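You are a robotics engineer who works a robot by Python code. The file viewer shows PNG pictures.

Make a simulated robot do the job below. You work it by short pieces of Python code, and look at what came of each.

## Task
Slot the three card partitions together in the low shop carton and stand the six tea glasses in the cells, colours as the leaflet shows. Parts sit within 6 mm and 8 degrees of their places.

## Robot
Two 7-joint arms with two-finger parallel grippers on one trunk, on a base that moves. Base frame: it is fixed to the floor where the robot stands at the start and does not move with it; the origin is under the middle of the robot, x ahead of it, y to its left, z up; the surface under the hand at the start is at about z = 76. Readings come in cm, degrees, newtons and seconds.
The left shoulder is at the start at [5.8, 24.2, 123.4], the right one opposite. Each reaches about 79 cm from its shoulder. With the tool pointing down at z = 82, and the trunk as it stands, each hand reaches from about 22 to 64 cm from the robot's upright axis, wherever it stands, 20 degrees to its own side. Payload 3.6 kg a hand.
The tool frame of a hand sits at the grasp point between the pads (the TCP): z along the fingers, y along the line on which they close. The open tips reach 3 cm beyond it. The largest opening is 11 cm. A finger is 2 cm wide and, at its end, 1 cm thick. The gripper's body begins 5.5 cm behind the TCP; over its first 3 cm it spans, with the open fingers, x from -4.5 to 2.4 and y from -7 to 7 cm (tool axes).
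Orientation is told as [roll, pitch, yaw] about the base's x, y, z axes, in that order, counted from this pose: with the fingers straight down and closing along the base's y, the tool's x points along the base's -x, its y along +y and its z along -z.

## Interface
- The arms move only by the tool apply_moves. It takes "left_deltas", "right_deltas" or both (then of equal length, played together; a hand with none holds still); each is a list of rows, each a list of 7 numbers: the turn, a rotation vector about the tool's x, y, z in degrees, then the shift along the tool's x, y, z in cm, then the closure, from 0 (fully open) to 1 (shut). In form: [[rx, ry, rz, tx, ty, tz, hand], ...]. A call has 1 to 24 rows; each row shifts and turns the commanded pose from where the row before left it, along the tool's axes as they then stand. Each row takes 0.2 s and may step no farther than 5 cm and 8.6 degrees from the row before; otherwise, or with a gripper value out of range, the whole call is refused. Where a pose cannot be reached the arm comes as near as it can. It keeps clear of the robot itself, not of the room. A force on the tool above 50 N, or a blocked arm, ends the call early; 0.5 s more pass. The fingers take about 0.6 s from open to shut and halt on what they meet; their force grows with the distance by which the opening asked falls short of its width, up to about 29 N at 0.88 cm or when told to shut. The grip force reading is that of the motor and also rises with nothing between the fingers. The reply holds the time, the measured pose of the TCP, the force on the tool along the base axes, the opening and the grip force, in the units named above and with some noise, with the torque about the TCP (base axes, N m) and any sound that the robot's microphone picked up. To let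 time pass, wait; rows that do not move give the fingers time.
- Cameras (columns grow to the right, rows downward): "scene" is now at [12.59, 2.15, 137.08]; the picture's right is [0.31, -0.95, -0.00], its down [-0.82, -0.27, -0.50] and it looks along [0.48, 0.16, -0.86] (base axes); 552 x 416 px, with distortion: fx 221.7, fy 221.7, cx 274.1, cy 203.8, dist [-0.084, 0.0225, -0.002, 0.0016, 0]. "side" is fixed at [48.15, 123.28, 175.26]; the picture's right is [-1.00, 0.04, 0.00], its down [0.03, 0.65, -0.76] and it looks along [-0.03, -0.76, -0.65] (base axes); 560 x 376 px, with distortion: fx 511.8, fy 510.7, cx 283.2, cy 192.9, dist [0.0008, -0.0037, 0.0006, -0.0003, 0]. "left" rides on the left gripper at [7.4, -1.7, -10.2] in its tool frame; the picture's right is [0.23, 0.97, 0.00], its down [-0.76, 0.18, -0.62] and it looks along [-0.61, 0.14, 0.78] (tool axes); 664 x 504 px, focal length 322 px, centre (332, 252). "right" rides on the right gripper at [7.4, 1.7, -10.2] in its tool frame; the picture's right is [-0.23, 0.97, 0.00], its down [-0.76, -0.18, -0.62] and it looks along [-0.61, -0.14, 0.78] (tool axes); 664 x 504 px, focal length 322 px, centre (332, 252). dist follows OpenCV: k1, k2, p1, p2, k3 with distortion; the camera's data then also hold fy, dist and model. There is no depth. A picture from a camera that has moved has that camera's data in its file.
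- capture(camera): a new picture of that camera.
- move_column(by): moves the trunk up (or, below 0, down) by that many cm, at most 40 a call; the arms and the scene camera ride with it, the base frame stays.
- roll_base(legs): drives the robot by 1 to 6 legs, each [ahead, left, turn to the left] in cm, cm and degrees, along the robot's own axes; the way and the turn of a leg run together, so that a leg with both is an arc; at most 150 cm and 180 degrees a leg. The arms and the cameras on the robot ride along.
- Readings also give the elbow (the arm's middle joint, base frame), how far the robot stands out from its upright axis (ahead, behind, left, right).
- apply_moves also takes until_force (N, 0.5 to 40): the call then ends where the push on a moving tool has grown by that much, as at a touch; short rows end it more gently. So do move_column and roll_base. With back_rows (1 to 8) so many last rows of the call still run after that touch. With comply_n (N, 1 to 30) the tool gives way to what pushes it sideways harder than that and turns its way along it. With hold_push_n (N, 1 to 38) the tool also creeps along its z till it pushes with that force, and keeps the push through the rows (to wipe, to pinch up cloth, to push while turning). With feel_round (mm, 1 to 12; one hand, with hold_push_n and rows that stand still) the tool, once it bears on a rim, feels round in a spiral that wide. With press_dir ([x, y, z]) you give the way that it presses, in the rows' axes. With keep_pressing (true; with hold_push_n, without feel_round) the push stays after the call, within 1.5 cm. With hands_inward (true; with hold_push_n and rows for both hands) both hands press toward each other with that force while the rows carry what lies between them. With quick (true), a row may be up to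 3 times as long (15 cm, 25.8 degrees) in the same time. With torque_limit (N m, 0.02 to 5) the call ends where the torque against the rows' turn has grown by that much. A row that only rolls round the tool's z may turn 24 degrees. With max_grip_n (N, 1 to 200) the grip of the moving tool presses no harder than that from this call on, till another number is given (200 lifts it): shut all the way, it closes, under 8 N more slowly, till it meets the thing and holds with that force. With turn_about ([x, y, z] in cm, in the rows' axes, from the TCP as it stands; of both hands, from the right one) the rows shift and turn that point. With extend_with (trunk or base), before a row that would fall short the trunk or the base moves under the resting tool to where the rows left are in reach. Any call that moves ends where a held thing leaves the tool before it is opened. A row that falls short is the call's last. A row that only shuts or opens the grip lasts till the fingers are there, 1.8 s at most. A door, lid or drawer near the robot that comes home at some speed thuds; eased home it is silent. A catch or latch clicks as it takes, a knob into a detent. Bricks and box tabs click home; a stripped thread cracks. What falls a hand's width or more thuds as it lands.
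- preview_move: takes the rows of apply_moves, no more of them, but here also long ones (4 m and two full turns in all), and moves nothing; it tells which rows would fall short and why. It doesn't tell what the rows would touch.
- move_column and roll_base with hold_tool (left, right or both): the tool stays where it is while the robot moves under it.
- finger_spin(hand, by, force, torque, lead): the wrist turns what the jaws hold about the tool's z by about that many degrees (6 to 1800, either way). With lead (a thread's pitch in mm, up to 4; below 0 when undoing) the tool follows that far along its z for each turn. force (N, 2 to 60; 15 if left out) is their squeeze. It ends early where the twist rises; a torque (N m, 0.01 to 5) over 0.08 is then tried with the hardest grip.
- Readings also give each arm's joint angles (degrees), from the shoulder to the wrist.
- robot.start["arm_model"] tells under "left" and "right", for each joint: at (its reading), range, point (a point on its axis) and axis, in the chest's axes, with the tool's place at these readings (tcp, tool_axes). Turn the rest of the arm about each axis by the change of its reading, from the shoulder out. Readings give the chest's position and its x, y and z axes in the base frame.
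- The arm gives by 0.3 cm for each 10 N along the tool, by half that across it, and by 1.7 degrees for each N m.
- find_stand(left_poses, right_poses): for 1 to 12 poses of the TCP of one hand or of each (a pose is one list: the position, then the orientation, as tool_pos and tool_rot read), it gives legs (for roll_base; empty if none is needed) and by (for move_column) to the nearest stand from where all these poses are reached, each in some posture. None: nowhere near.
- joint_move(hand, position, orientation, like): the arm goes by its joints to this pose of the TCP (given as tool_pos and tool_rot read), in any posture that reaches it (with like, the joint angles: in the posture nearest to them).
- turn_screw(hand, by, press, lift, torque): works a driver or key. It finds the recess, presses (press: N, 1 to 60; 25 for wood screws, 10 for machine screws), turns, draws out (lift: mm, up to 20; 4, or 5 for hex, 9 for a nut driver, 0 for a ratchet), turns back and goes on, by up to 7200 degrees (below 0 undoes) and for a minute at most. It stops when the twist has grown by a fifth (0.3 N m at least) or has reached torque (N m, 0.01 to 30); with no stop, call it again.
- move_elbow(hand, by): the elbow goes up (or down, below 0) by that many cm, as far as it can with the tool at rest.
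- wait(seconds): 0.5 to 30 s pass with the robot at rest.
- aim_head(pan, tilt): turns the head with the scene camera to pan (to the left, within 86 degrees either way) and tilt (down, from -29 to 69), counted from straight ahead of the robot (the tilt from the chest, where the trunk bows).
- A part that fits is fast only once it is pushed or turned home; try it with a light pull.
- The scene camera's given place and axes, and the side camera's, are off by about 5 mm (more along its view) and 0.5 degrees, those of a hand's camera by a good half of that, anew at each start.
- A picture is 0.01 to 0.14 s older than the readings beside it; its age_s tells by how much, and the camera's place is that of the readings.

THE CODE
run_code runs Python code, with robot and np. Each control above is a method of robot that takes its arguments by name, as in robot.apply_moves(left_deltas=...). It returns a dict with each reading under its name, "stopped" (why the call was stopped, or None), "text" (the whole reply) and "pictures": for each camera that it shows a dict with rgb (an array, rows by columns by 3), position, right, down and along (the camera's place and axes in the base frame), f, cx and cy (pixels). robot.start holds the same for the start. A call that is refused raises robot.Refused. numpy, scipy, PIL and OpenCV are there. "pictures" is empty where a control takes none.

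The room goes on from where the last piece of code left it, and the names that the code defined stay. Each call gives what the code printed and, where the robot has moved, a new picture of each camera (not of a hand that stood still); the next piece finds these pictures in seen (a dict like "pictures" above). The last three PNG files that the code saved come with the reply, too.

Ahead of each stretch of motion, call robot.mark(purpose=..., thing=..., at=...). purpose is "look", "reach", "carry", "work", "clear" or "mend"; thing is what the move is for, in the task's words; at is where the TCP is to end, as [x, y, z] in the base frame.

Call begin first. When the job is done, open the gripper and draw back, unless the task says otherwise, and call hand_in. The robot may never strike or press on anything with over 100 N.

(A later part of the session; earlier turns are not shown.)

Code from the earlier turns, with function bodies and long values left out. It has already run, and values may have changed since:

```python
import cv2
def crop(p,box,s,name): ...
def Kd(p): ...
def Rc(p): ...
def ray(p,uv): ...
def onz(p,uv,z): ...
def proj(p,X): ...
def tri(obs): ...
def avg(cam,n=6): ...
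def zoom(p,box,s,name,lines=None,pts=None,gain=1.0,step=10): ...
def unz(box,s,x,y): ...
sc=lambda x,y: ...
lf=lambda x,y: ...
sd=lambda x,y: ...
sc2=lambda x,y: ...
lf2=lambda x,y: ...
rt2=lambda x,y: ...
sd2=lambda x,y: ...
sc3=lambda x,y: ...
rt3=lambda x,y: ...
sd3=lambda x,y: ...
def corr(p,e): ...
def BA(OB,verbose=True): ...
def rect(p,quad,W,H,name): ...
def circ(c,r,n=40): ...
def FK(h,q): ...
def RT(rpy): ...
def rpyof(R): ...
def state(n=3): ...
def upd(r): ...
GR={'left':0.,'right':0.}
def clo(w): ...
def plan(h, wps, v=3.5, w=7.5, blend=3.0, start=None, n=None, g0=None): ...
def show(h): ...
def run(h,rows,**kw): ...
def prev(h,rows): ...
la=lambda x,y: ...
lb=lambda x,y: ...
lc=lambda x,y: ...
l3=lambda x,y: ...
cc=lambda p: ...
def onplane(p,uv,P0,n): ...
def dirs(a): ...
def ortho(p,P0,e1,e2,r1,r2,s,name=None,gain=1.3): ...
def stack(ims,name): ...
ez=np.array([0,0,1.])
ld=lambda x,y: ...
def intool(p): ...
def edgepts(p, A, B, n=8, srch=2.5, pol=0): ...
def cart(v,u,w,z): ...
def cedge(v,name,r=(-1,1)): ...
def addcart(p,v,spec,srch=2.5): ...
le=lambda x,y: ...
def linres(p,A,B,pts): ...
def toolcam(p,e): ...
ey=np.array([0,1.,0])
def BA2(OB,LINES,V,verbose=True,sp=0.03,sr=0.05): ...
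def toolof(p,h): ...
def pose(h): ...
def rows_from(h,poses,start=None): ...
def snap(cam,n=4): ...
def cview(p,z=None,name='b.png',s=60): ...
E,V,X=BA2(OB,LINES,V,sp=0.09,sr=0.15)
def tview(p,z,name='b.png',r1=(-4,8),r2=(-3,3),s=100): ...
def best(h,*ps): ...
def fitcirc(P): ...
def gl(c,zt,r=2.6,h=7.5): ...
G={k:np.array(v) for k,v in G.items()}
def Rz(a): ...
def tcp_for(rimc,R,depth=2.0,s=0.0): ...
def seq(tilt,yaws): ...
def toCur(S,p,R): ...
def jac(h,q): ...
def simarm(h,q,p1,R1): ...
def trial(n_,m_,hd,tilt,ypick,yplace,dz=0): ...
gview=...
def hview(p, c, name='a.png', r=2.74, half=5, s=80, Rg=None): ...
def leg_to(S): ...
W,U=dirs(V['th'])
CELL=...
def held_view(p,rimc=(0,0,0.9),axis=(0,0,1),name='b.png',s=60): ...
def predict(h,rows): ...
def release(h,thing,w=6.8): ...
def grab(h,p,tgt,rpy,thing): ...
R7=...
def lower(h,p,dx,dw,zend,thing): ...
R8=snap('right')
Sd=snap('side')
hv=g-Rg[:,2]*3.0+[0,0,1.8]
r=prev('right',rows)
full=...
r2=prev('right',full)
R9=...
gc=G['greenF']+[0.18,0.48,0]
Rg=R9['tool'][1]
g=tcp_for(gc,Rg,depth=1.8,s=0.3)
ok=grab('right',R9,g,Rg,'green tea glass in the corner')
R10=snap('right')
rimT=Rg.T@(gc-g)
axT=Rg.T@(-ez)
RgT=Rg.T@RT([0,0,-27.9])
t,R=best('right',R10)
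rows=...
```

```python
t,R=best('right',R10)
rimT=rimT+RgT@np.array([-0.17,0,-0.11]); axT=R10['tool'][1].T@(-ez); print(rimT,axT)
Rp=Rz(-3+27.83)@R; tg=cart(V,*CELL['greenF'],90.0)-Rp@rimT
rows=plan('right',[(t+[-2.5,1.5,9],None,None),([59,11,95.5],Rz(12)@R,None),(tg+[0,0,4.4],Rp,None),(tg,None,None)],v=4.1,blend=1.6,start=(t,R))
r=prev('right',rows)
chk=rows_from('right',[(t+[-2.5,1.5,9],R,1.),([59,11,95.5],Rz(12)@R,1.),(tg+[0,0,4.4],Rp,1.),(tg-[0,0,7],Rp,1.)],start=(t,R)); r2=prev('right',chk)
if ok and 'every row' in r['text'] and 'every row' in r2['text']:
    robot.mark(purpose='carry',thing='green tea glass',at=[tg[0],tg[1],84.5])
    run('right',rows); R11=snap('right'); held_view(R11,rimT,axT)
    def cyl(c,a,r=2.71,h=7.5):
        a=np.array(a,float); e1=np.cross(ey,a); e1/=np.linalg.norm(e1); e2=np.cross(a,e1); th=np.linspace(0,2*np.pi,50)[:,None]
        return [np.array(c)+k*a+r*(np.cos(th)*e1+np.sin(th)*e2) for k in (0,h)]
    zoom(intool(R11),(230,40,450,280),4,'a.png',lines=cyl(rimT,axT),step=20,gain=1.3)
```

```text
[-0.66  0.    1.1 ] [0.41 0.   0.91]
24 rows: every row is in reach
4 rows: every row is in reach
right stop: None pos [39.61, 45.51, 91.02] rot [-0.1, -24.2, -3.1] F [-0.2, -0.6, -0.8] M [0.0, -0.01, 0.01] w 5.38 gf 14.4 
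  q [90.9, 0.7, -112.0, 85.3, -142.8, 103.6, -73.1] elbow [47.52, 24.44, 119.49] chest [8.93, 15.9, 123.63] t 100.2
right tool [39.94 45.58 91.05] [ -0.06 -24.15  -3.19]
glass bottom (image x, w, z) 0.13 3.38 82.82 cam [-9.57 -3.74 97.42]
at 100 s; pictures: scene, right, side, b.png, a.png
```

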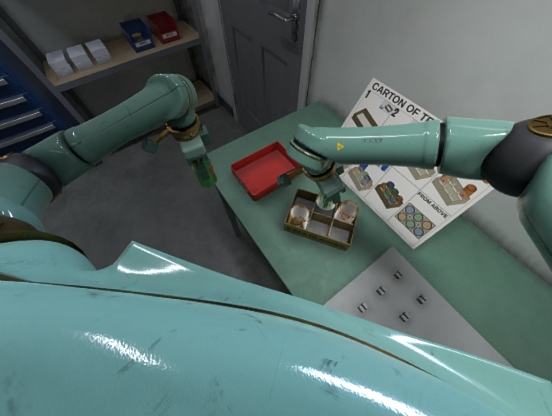

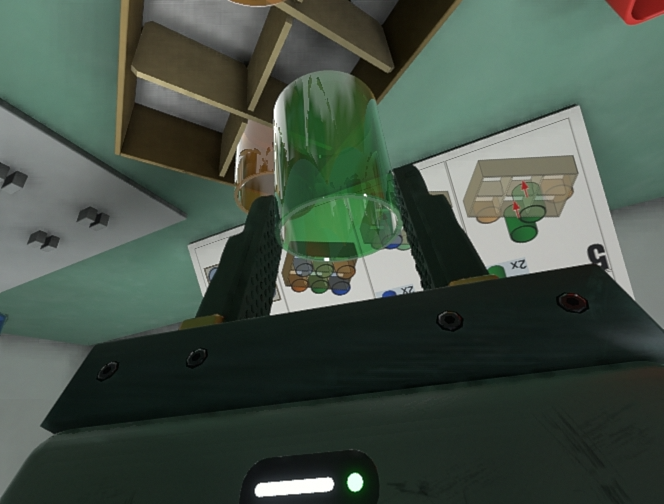

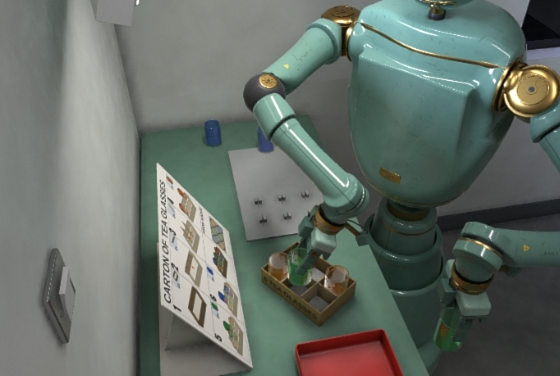

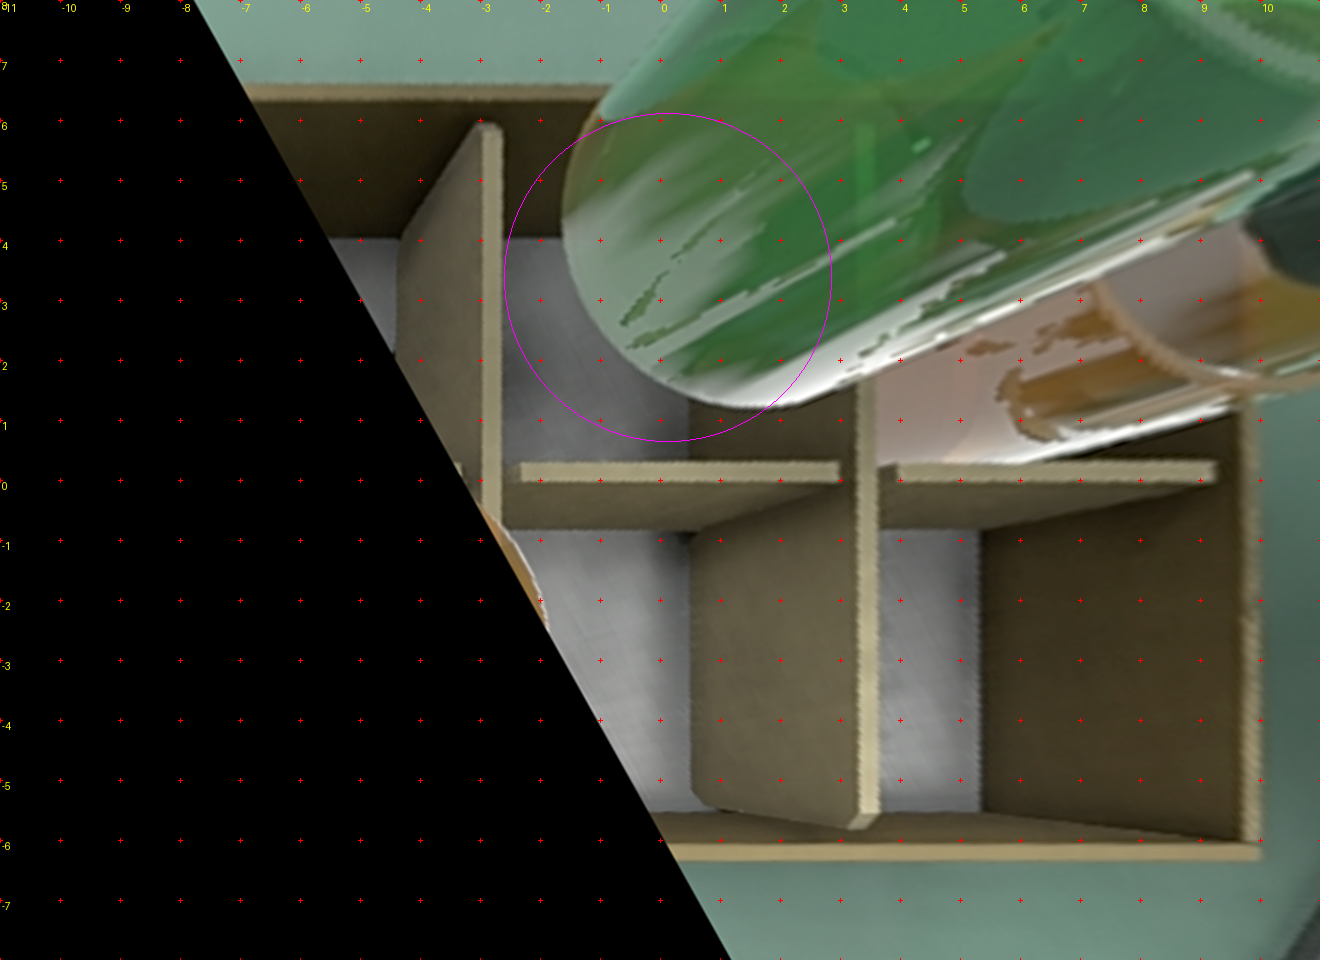

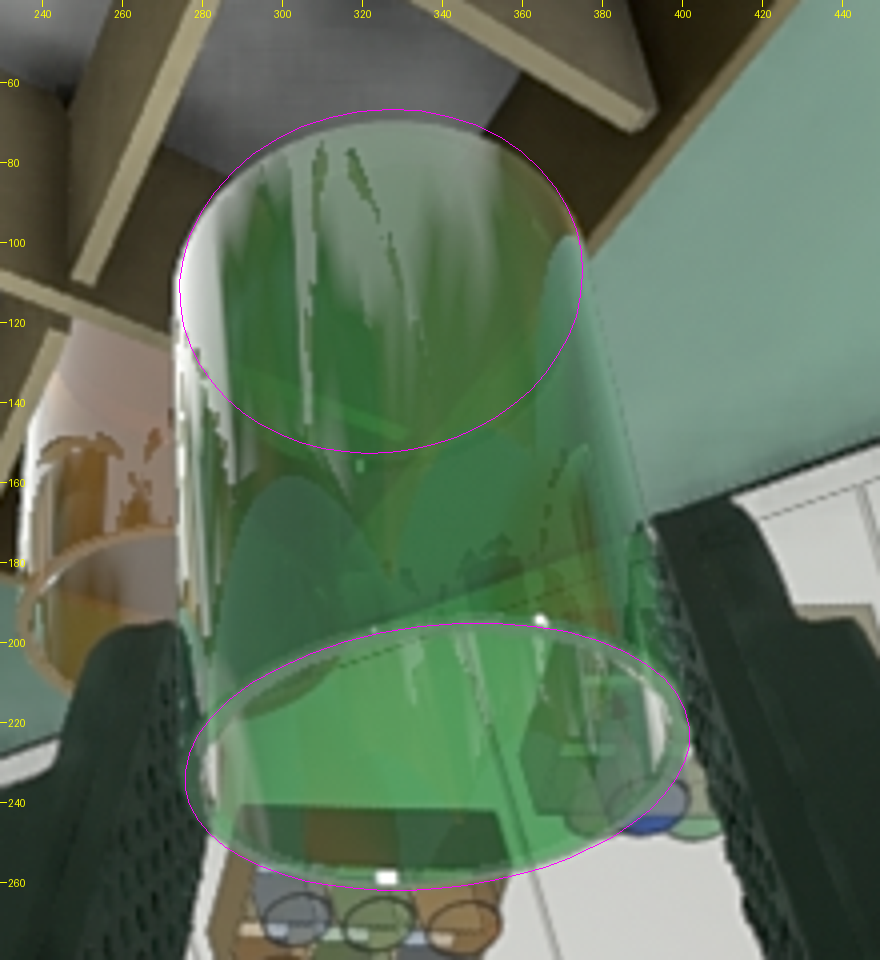

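```python
r=lower('right',R11,0.2,-0.16,84.6,'green tea glass')
R12=snap('right'); held_view(R12,rimT,axT); Sd=snap('side'); zoom(Sd,(250,212,366,336),8,'c.png',gain=1.2)
```

```text
right stop: stopped in row 15 (right hand): the force on the tool changed by as much as was asked; the commanded pose now lies on the row's line, as far along as the tool got pos [39.74, 45.26, 84.64] rot [-0.1, -24.2, -3.1] F [-0.5, 0.2, -0.8] M [-0.01, 0.02, 0.02] w 5.38 gf 14.2 
  q [83.3, -1.1, -115.3, 78.5, -145.7, 97.4, -70.6] elbow [46.33, 24.34, 115.15] chest [8.92, 15.89, 123.63] t 104.3
right tool [40.   45.21 84.6 ] [ -0.05 -24.15  -3.24]
glass bottom (image x, w, z) 0.44 3.17 76.37 cam [-9.27 -3.95 90.97]
at 104 s; pictures: scene, right, side, b.png, c.png
```

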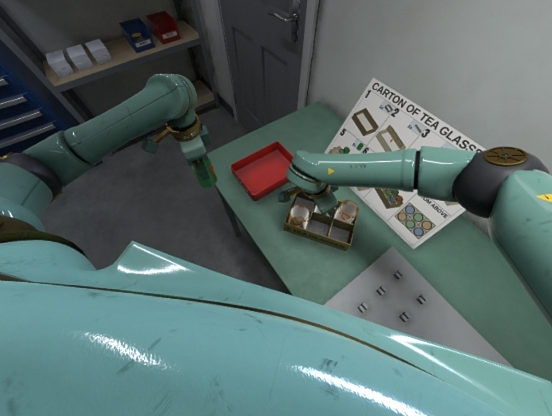

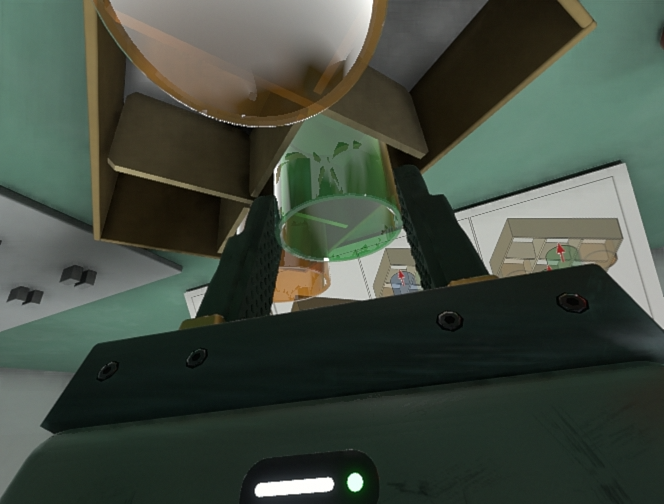

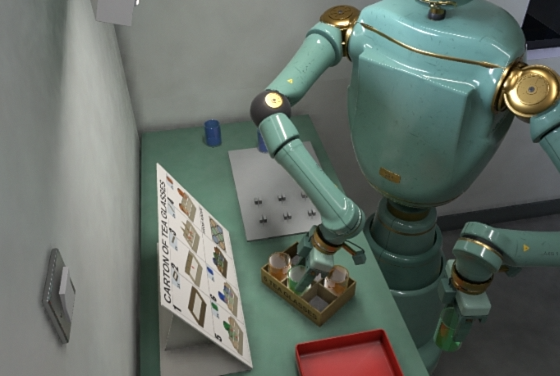

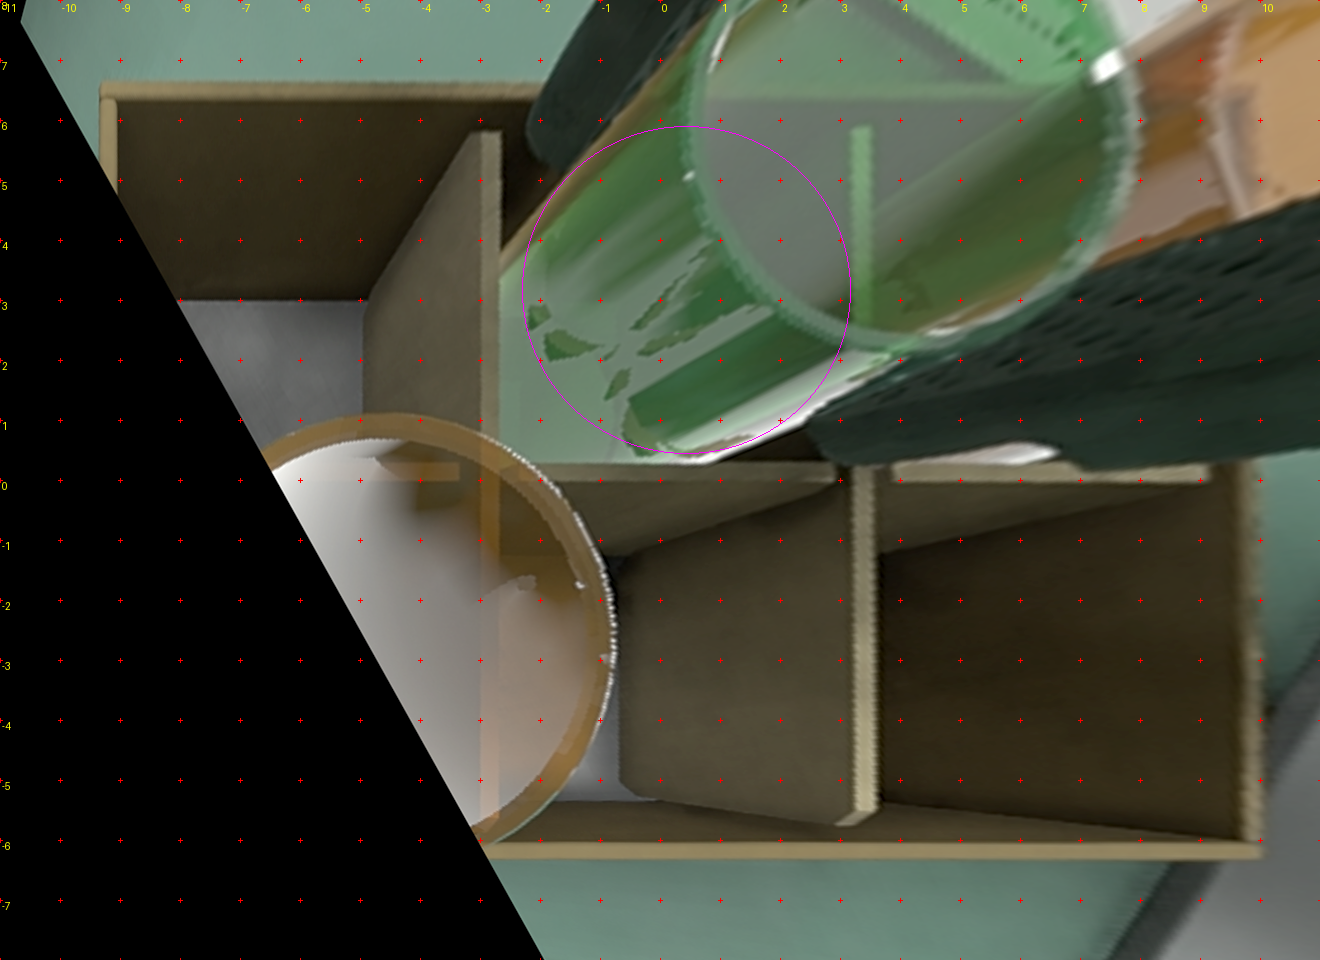

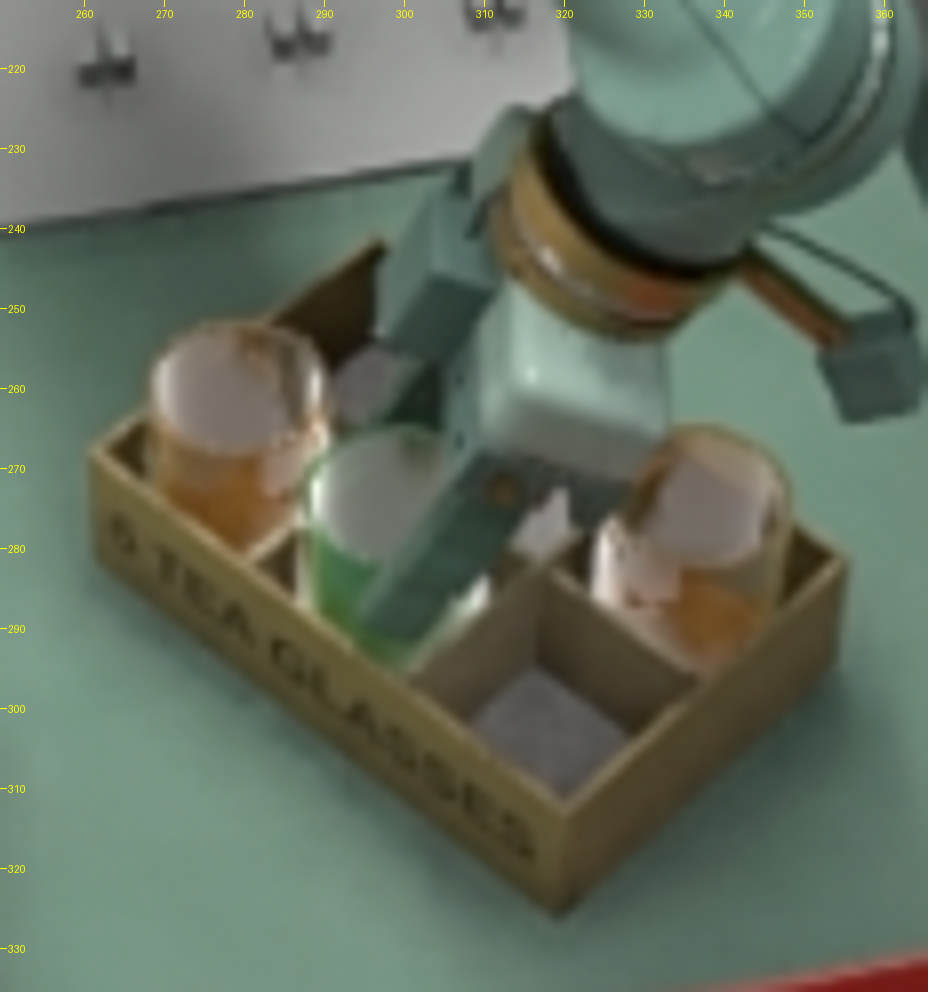

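```python
release('right','green tea glass',6.6)
t,R=best('right'); g=G['blueF']+[0,0,0.9]
rr=plan('right',[(t+[0,0,7.5],None,None),([57,10,92],[0,-10,-25],clo(7.6)),(g+[0,0,4.6],[0,0,-45],clo(8))],v=4.0,blend=2.2,start=(t,R))
tl,Rl=best('left'); tg=cart(V,*CELL['greenN'],90.8)
rl=plan('left',[(tg+[0,0,4.2],[-0.05,-0.1,-1.8],None),(tg,None,None)],v=3.3,blend=1.5,start=(tl,Rl))
N=max(len(rr),min(24,len(rl)+11)); rr+= [[0,0,0,0,0,0,rr[-1][6]]]*(N-len(rr)); rl=[[0,0,0,0,0,0,1.0]]*(N-len(rl))+rl
r=robot.preview_move(left_deltas=rl,right_deltas=rr); print(N,r['text']); El=predict('right',rr); predict('left',rl)
if 'every row' in r['text'] and El[:,1].min()>-36.5:
    robot.mark(purpose='carry',thing='near green tea glass (left hand; the right hand goes on to the far blue tea glass)',at=[tg[0],tg[1],84.7])
    upd(robot.apply_moves(left_deltas=rl,right_deltas=rr)); GR['right']=rr[-1][6]; show('left'); show('right')
    L19=snap('left'); held_view(L19,(-0.13,0,0.9)); hview(L19,[-0.13,0,0.9])
    R13=snap('right'); gview(R13,G['blueF'],'c.png')
```

```text
right stop: None pos [39.74, 45.27, 84.64] rot [-0.2, -24.2, -3.1] F [0.0, 0.8, 0.4] M [0.03, -0.01, 0.01] w 6.65 gf 0.0 
  q [83.3, -1.1, -115.3, 78.4, -145.6, 97.4, -70.6] elbow [46.33, 24.34, 115.15] chest [8.93, 15.9, 123.63] t 105.0
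24 every row is in reach
q min [  86.   -0. -121.   81. -146.   73. -132.] max [  99.  117. -112.  129. -113.  104.  -63.] elbow n,m,z min [ 35.8 -33.7 116.5] max [ 58.7  17.2 122.3] step 3.96
q min [  42.    6.  -70.   92.   98. -135.   37.] max [  63.   56.  -41.  115.  111. -124.   80.] elbow n,m,z min [ -6.9  50.4 104.7] max [ 18.5  62.4 109.4] step 3.27
left stop: None pos [36.25, 40.92, 90.83] rot [0.1, -0.2, -1.7] F [-1.1, 0.6, -0.1] M [0.02, -0.02, 0.01] w 5.42 gf 14.1 
  q [57.9, 6.0, -70.0, 92.5, 98.3, -130.1, 74.2] elbow [10.21, 52.48, 104.96] chest [8.97, 15.83, 123.58] t 110.6
right stop: None pos [64.97, -20.58, 89.15] rot [0.1, 0.1, -44.6] F [-0.1, 0.5, -0.1] M [-0.01, 0.0, 0.01] w 7.84 gf 0.1 
  q [98.9, 117.0, -119.7, 93.3, -113.8, 74.0, -132.6] elbow [40.22, -28.12, 121.32] chest [8.97, 15.83, 123.58] t 110.6
left tool [36.27 41.16 90.75] [ 0.1  -0.12 -1.64]
glass bottom (image x, w, z) 0.18 -2.95 82.35 cam [ -3.81  -9.72 100.88]
right tool [ 65.31 -20.78  89.13] [  0.23   0.14 -44.7 ]
at 111 s; pictures: scene, right, left, side, b.png, a.png, c.png
```

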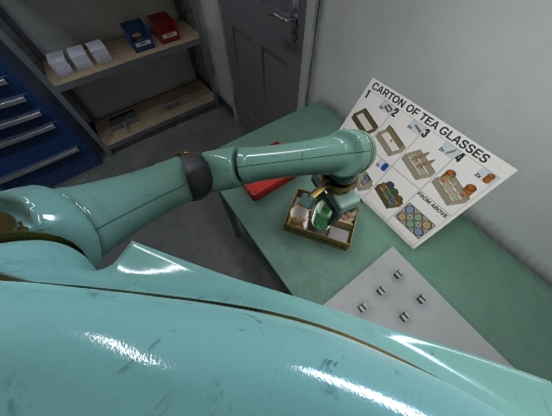

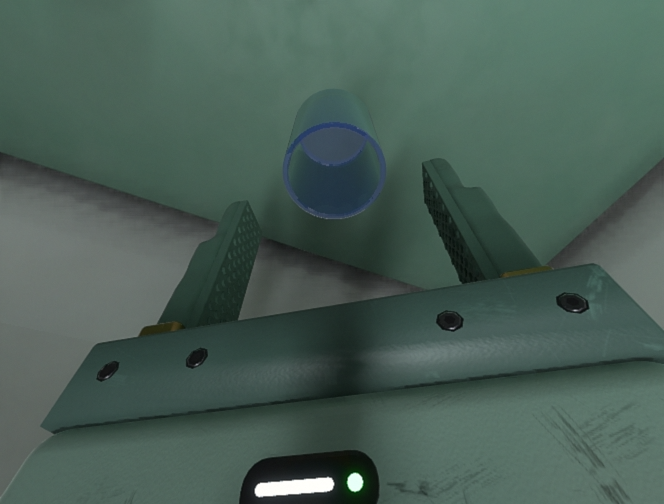

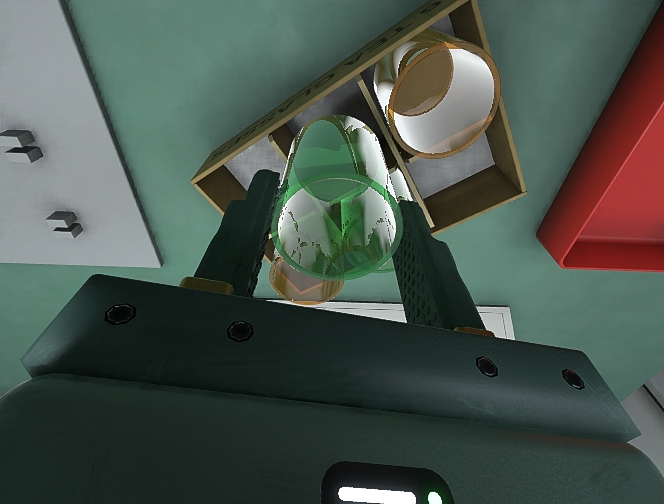

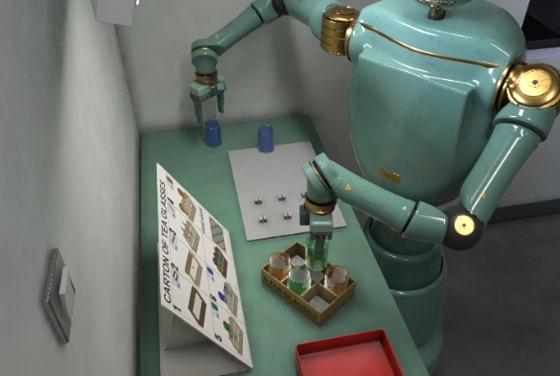

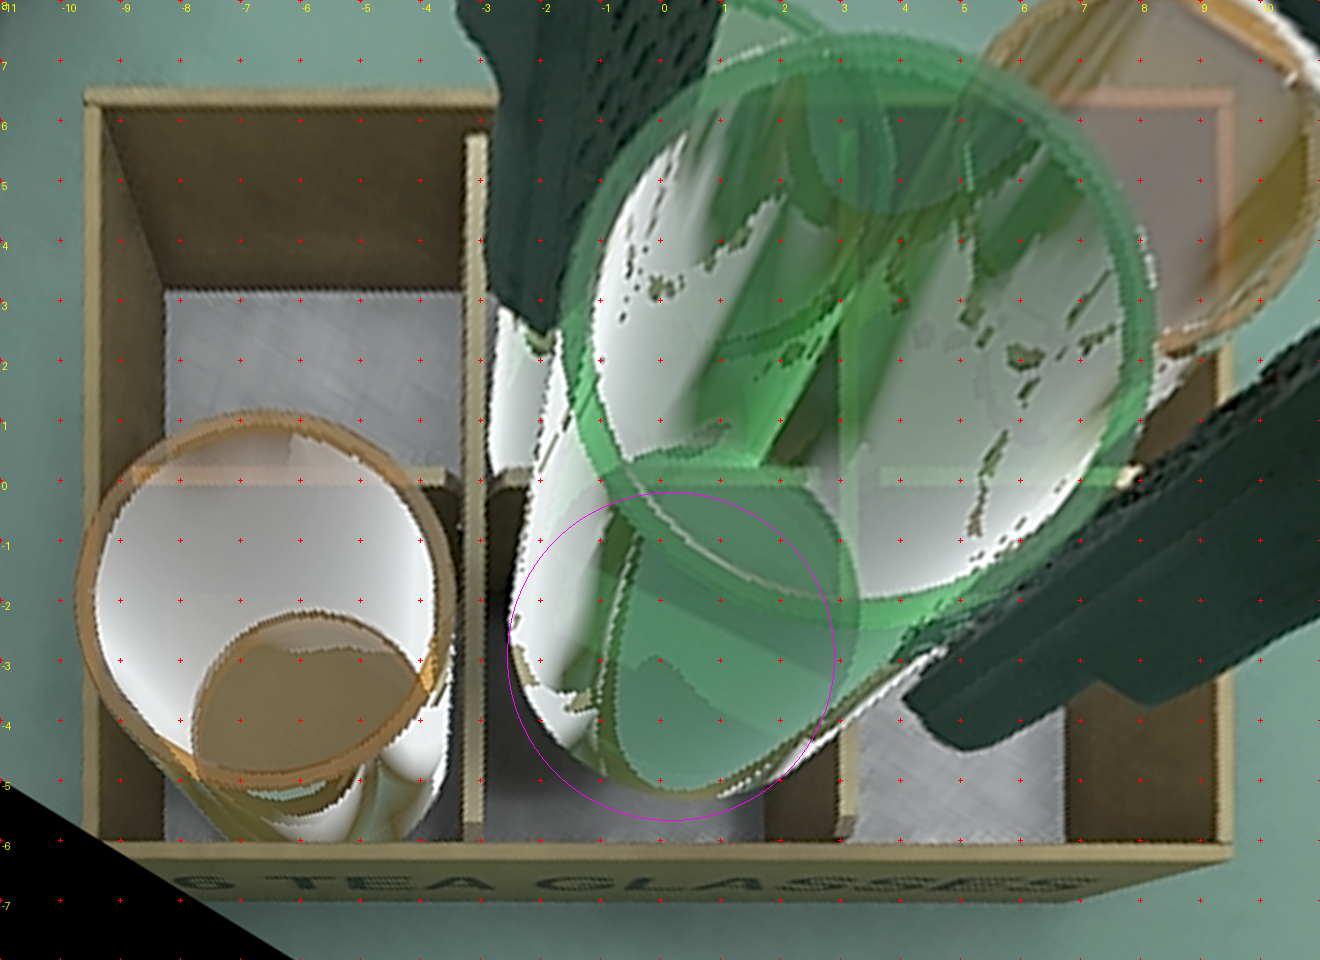

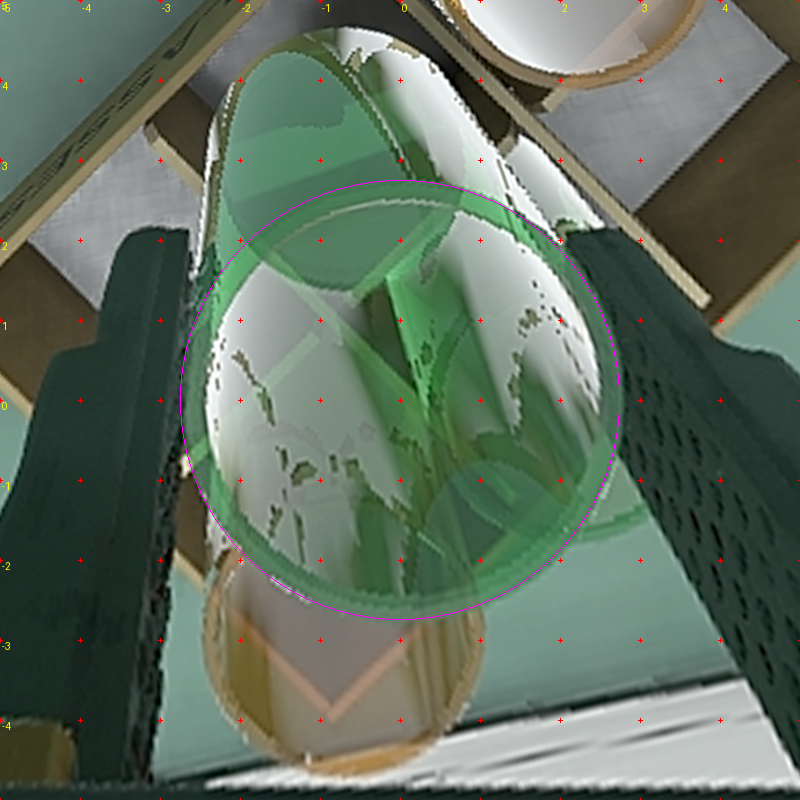

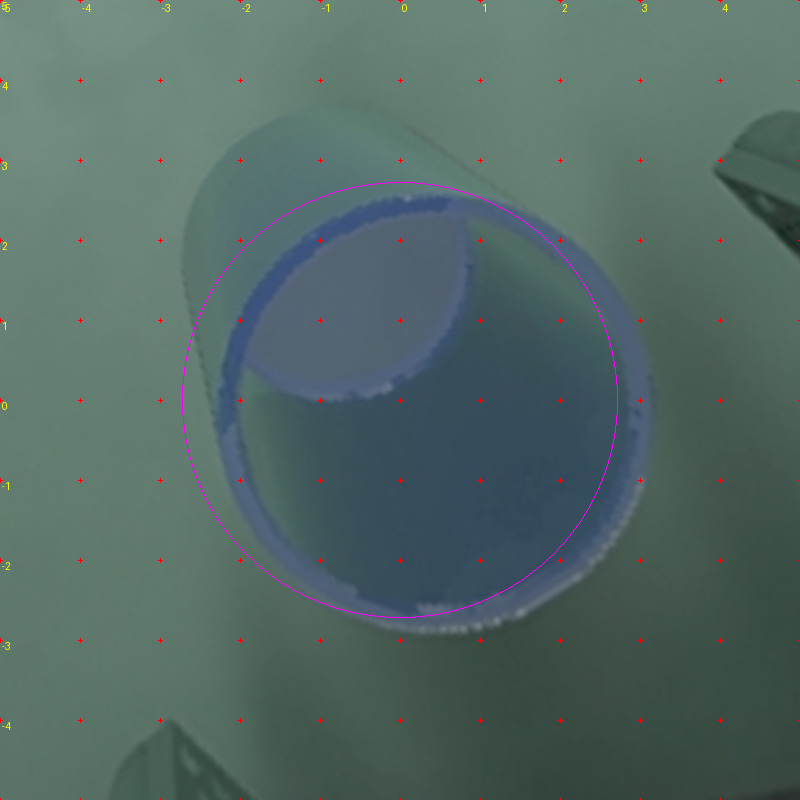

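```python
r=lower('left',L19,-0.08,-0.04,84.65,'near green tea glass')
L20=snap('left'); held_view(L20,(-0.13,0,0.9)); Sd=snap('side'); zoom(Sd,(250,212,366,336),8,'c.png',gain=1.2)
```

```text
left stop: stopped in row 16 (left hand): the force on the tool changed by as much as was asked; the commanded pose now lies on the row's line, as far along as the tool got pos [36.09, 40.95, 84.61] rot [0.1, -0.2, -1.7] F [0.0, 0.1, -0.9] M [-0.01, 0.01, 0.02] w 5.42 gf 14.2 
  q [50.4, 5.1, -69.3, 86.3, 84.5, -121.3, 63.0] elbow [8.68, 50.64, 101.5] chest [8.96, 15.83, 123.55] t 114.8
left tool [36.15 41.05 84.74] [ 0.15 -0.21 -1.59]
glass bottom (image x, w, z) 0.18 -3.09 76.34 cam [-3.81 -9.9  94.86]
at 115 s; pictures: scene, left, side, b.png, c.png
```

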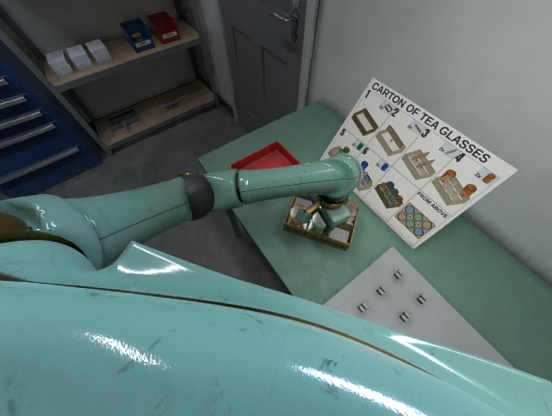

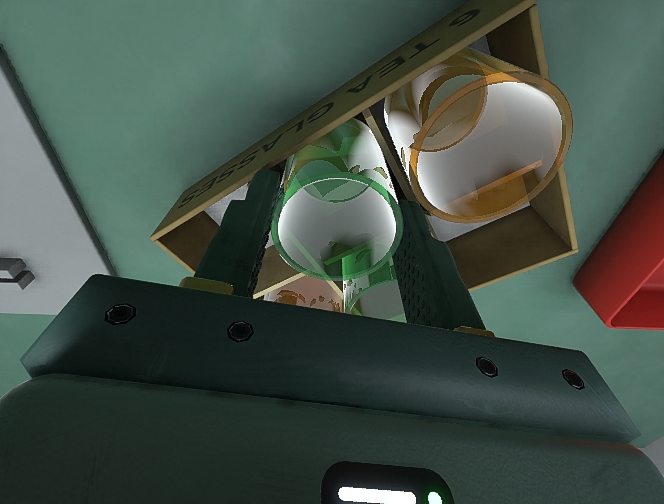

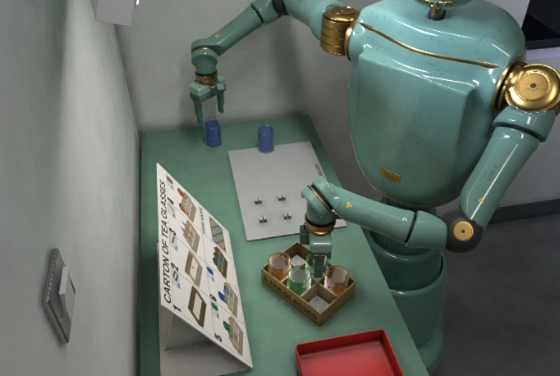

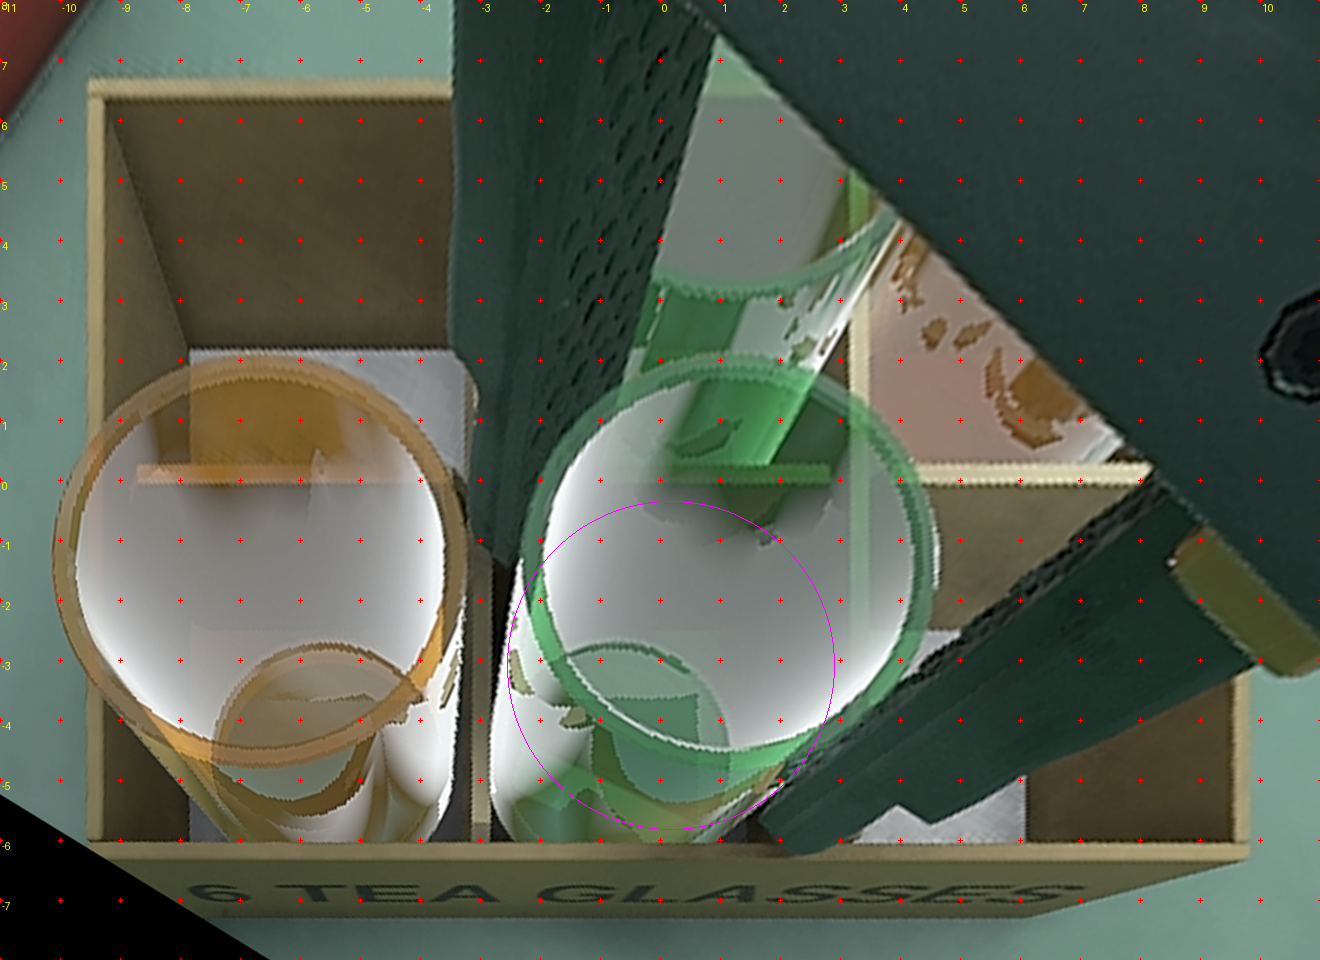

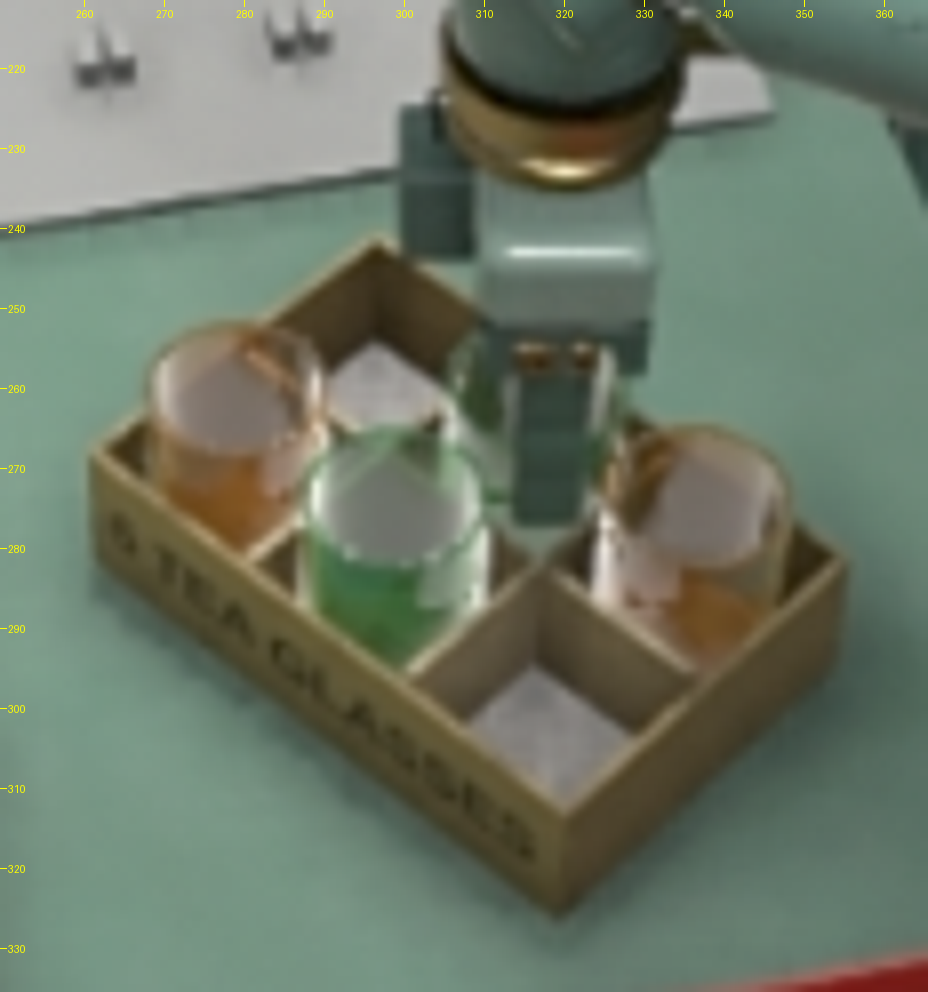

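```python
release('left','near green tea glass',6.7)
t,R=best('left')
rows=plan('left',[(t+[0,0,8],None,None),([14,63,98],None,clo(8))],v=3.6,blend=2.2,start=(t,R))
robot.mark(purpose='clear',thing='near green tea glass',at=[14,63,98])
run('left',rows)
R14=snap('right'); df=np.abs(cv2.blur(R14['rgb'],(5,5)).astype(int)-cv2.blur(R13['rgb'],(5,5)))[80:230,270:400].mean(); print('change',df)
gview(R14,G['blueF'],'c.png')
if df<3.5:
    ok=grab('right',R13,G['blueF']+[0.45,-0.18,0.9],[0.08,0.03,-44.7],'far blue tea glass')
    t,R=best('right'); tg=cart(V,*CELL['blueF'],90.9)
    rows=plan('right',[(t+[-1,1.5,10.5],None,None),([52,12,95.3],[0,0,-24],None),(tg+[0,0,4.4],[0,0,-1.8],None),(tg,None,None)],v=4.1,blend=1.5,start=(t,R))
    r=prev('right',rows); El=predict('right',rows)
    if ok and 'every row' in r['text'] and El[:,1].min()>-36.5:
        robot.mark(purpose='carry',thing='far blue tea glass',at=[tg[0],tg[1],84.7])
        run('right',rows); R15=snap('right'); held_view(R15); hview(R15,[0,0,0.9])
```

```text
left stop: None pos [36.05, 40.96, 84.68] rot [0.1, -0.2, -1.7] F [0.3, 0.6, 0.9] M [0.02, 0.03, -0.01] w 6.71 gf 0.0 
  q [50.4, 5.0, -69.3, 86.1, 84.4, -121.2, 62.8] elbow [8.68, 50.64, 101.5] chest [8.97, 15.83, 123.56] t 115.4
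left stop: None pos [14.23, 63.08, 97.95] rot [-0.2, -0.3, -1.8] F [0.6, 0.6, 0.1] M [-0.04, -0.01, -0.01] w 7.98 gf 0.0 
  q [51.6, 56.3, -47.5, 117.1, 117.0, -128.8, 48.2] elbow [-14.74, 62.18, 111.45] chest [8.95, 15.84, 123.57] t 118.6
right tool [ 65.3  -20.77  89.14] [  0.25   0.13 -44.7 ]
change 1.2945811965811966
right stop: None pos [64.95, -20.83, 84.42] rot [0.0, 0.1, -44.6] F [-0.2, 0.5, -0.5] M [0.01, 0.02, 0.04] w 5.48 gf 14.7 
  q [104.7, 113.2, -132.5, 87.9, -110.3, 64.9, -130.3] elbow [41.95, -27.03, 119.96] chest [8.95, 15.83, 123.6] t 121.1
24 rows: every row is in reach
q min [  86.    0. -128.   71. -132.   68. -133.] max [ 102.  120. -101.  135. -112.   93.  -69.] elbow n,m,z min [ 33.9 -34.3 117.6] max [ 58.6  17.1 123.3] step 3.94
right stop: None pos [36.22, 50.3, 90.63] rot [-0.1, -0.4, -1.8] F [0.2, -0.1, -1.0] M [0.02, -0.03, -0.02] w 5.48 gf 14.4 
  q [86.5, -0.4, -103.3, 70.4, -121.4, 89.1, -85.8] elbow [46.72, 24.62, 117.8] chest [8.95, 15.88, 123.6] t 126.5
right tool [36.49 50.4  90.61] [ 0.06 -0.31 -1.76]
glass bottom (image x, w, z) -6.47 3.46 82.21 cam [-12.79  -0.71 100.83]
at 127 s; pictures: scene, right, left, side, c.png, b.png, a.png
```

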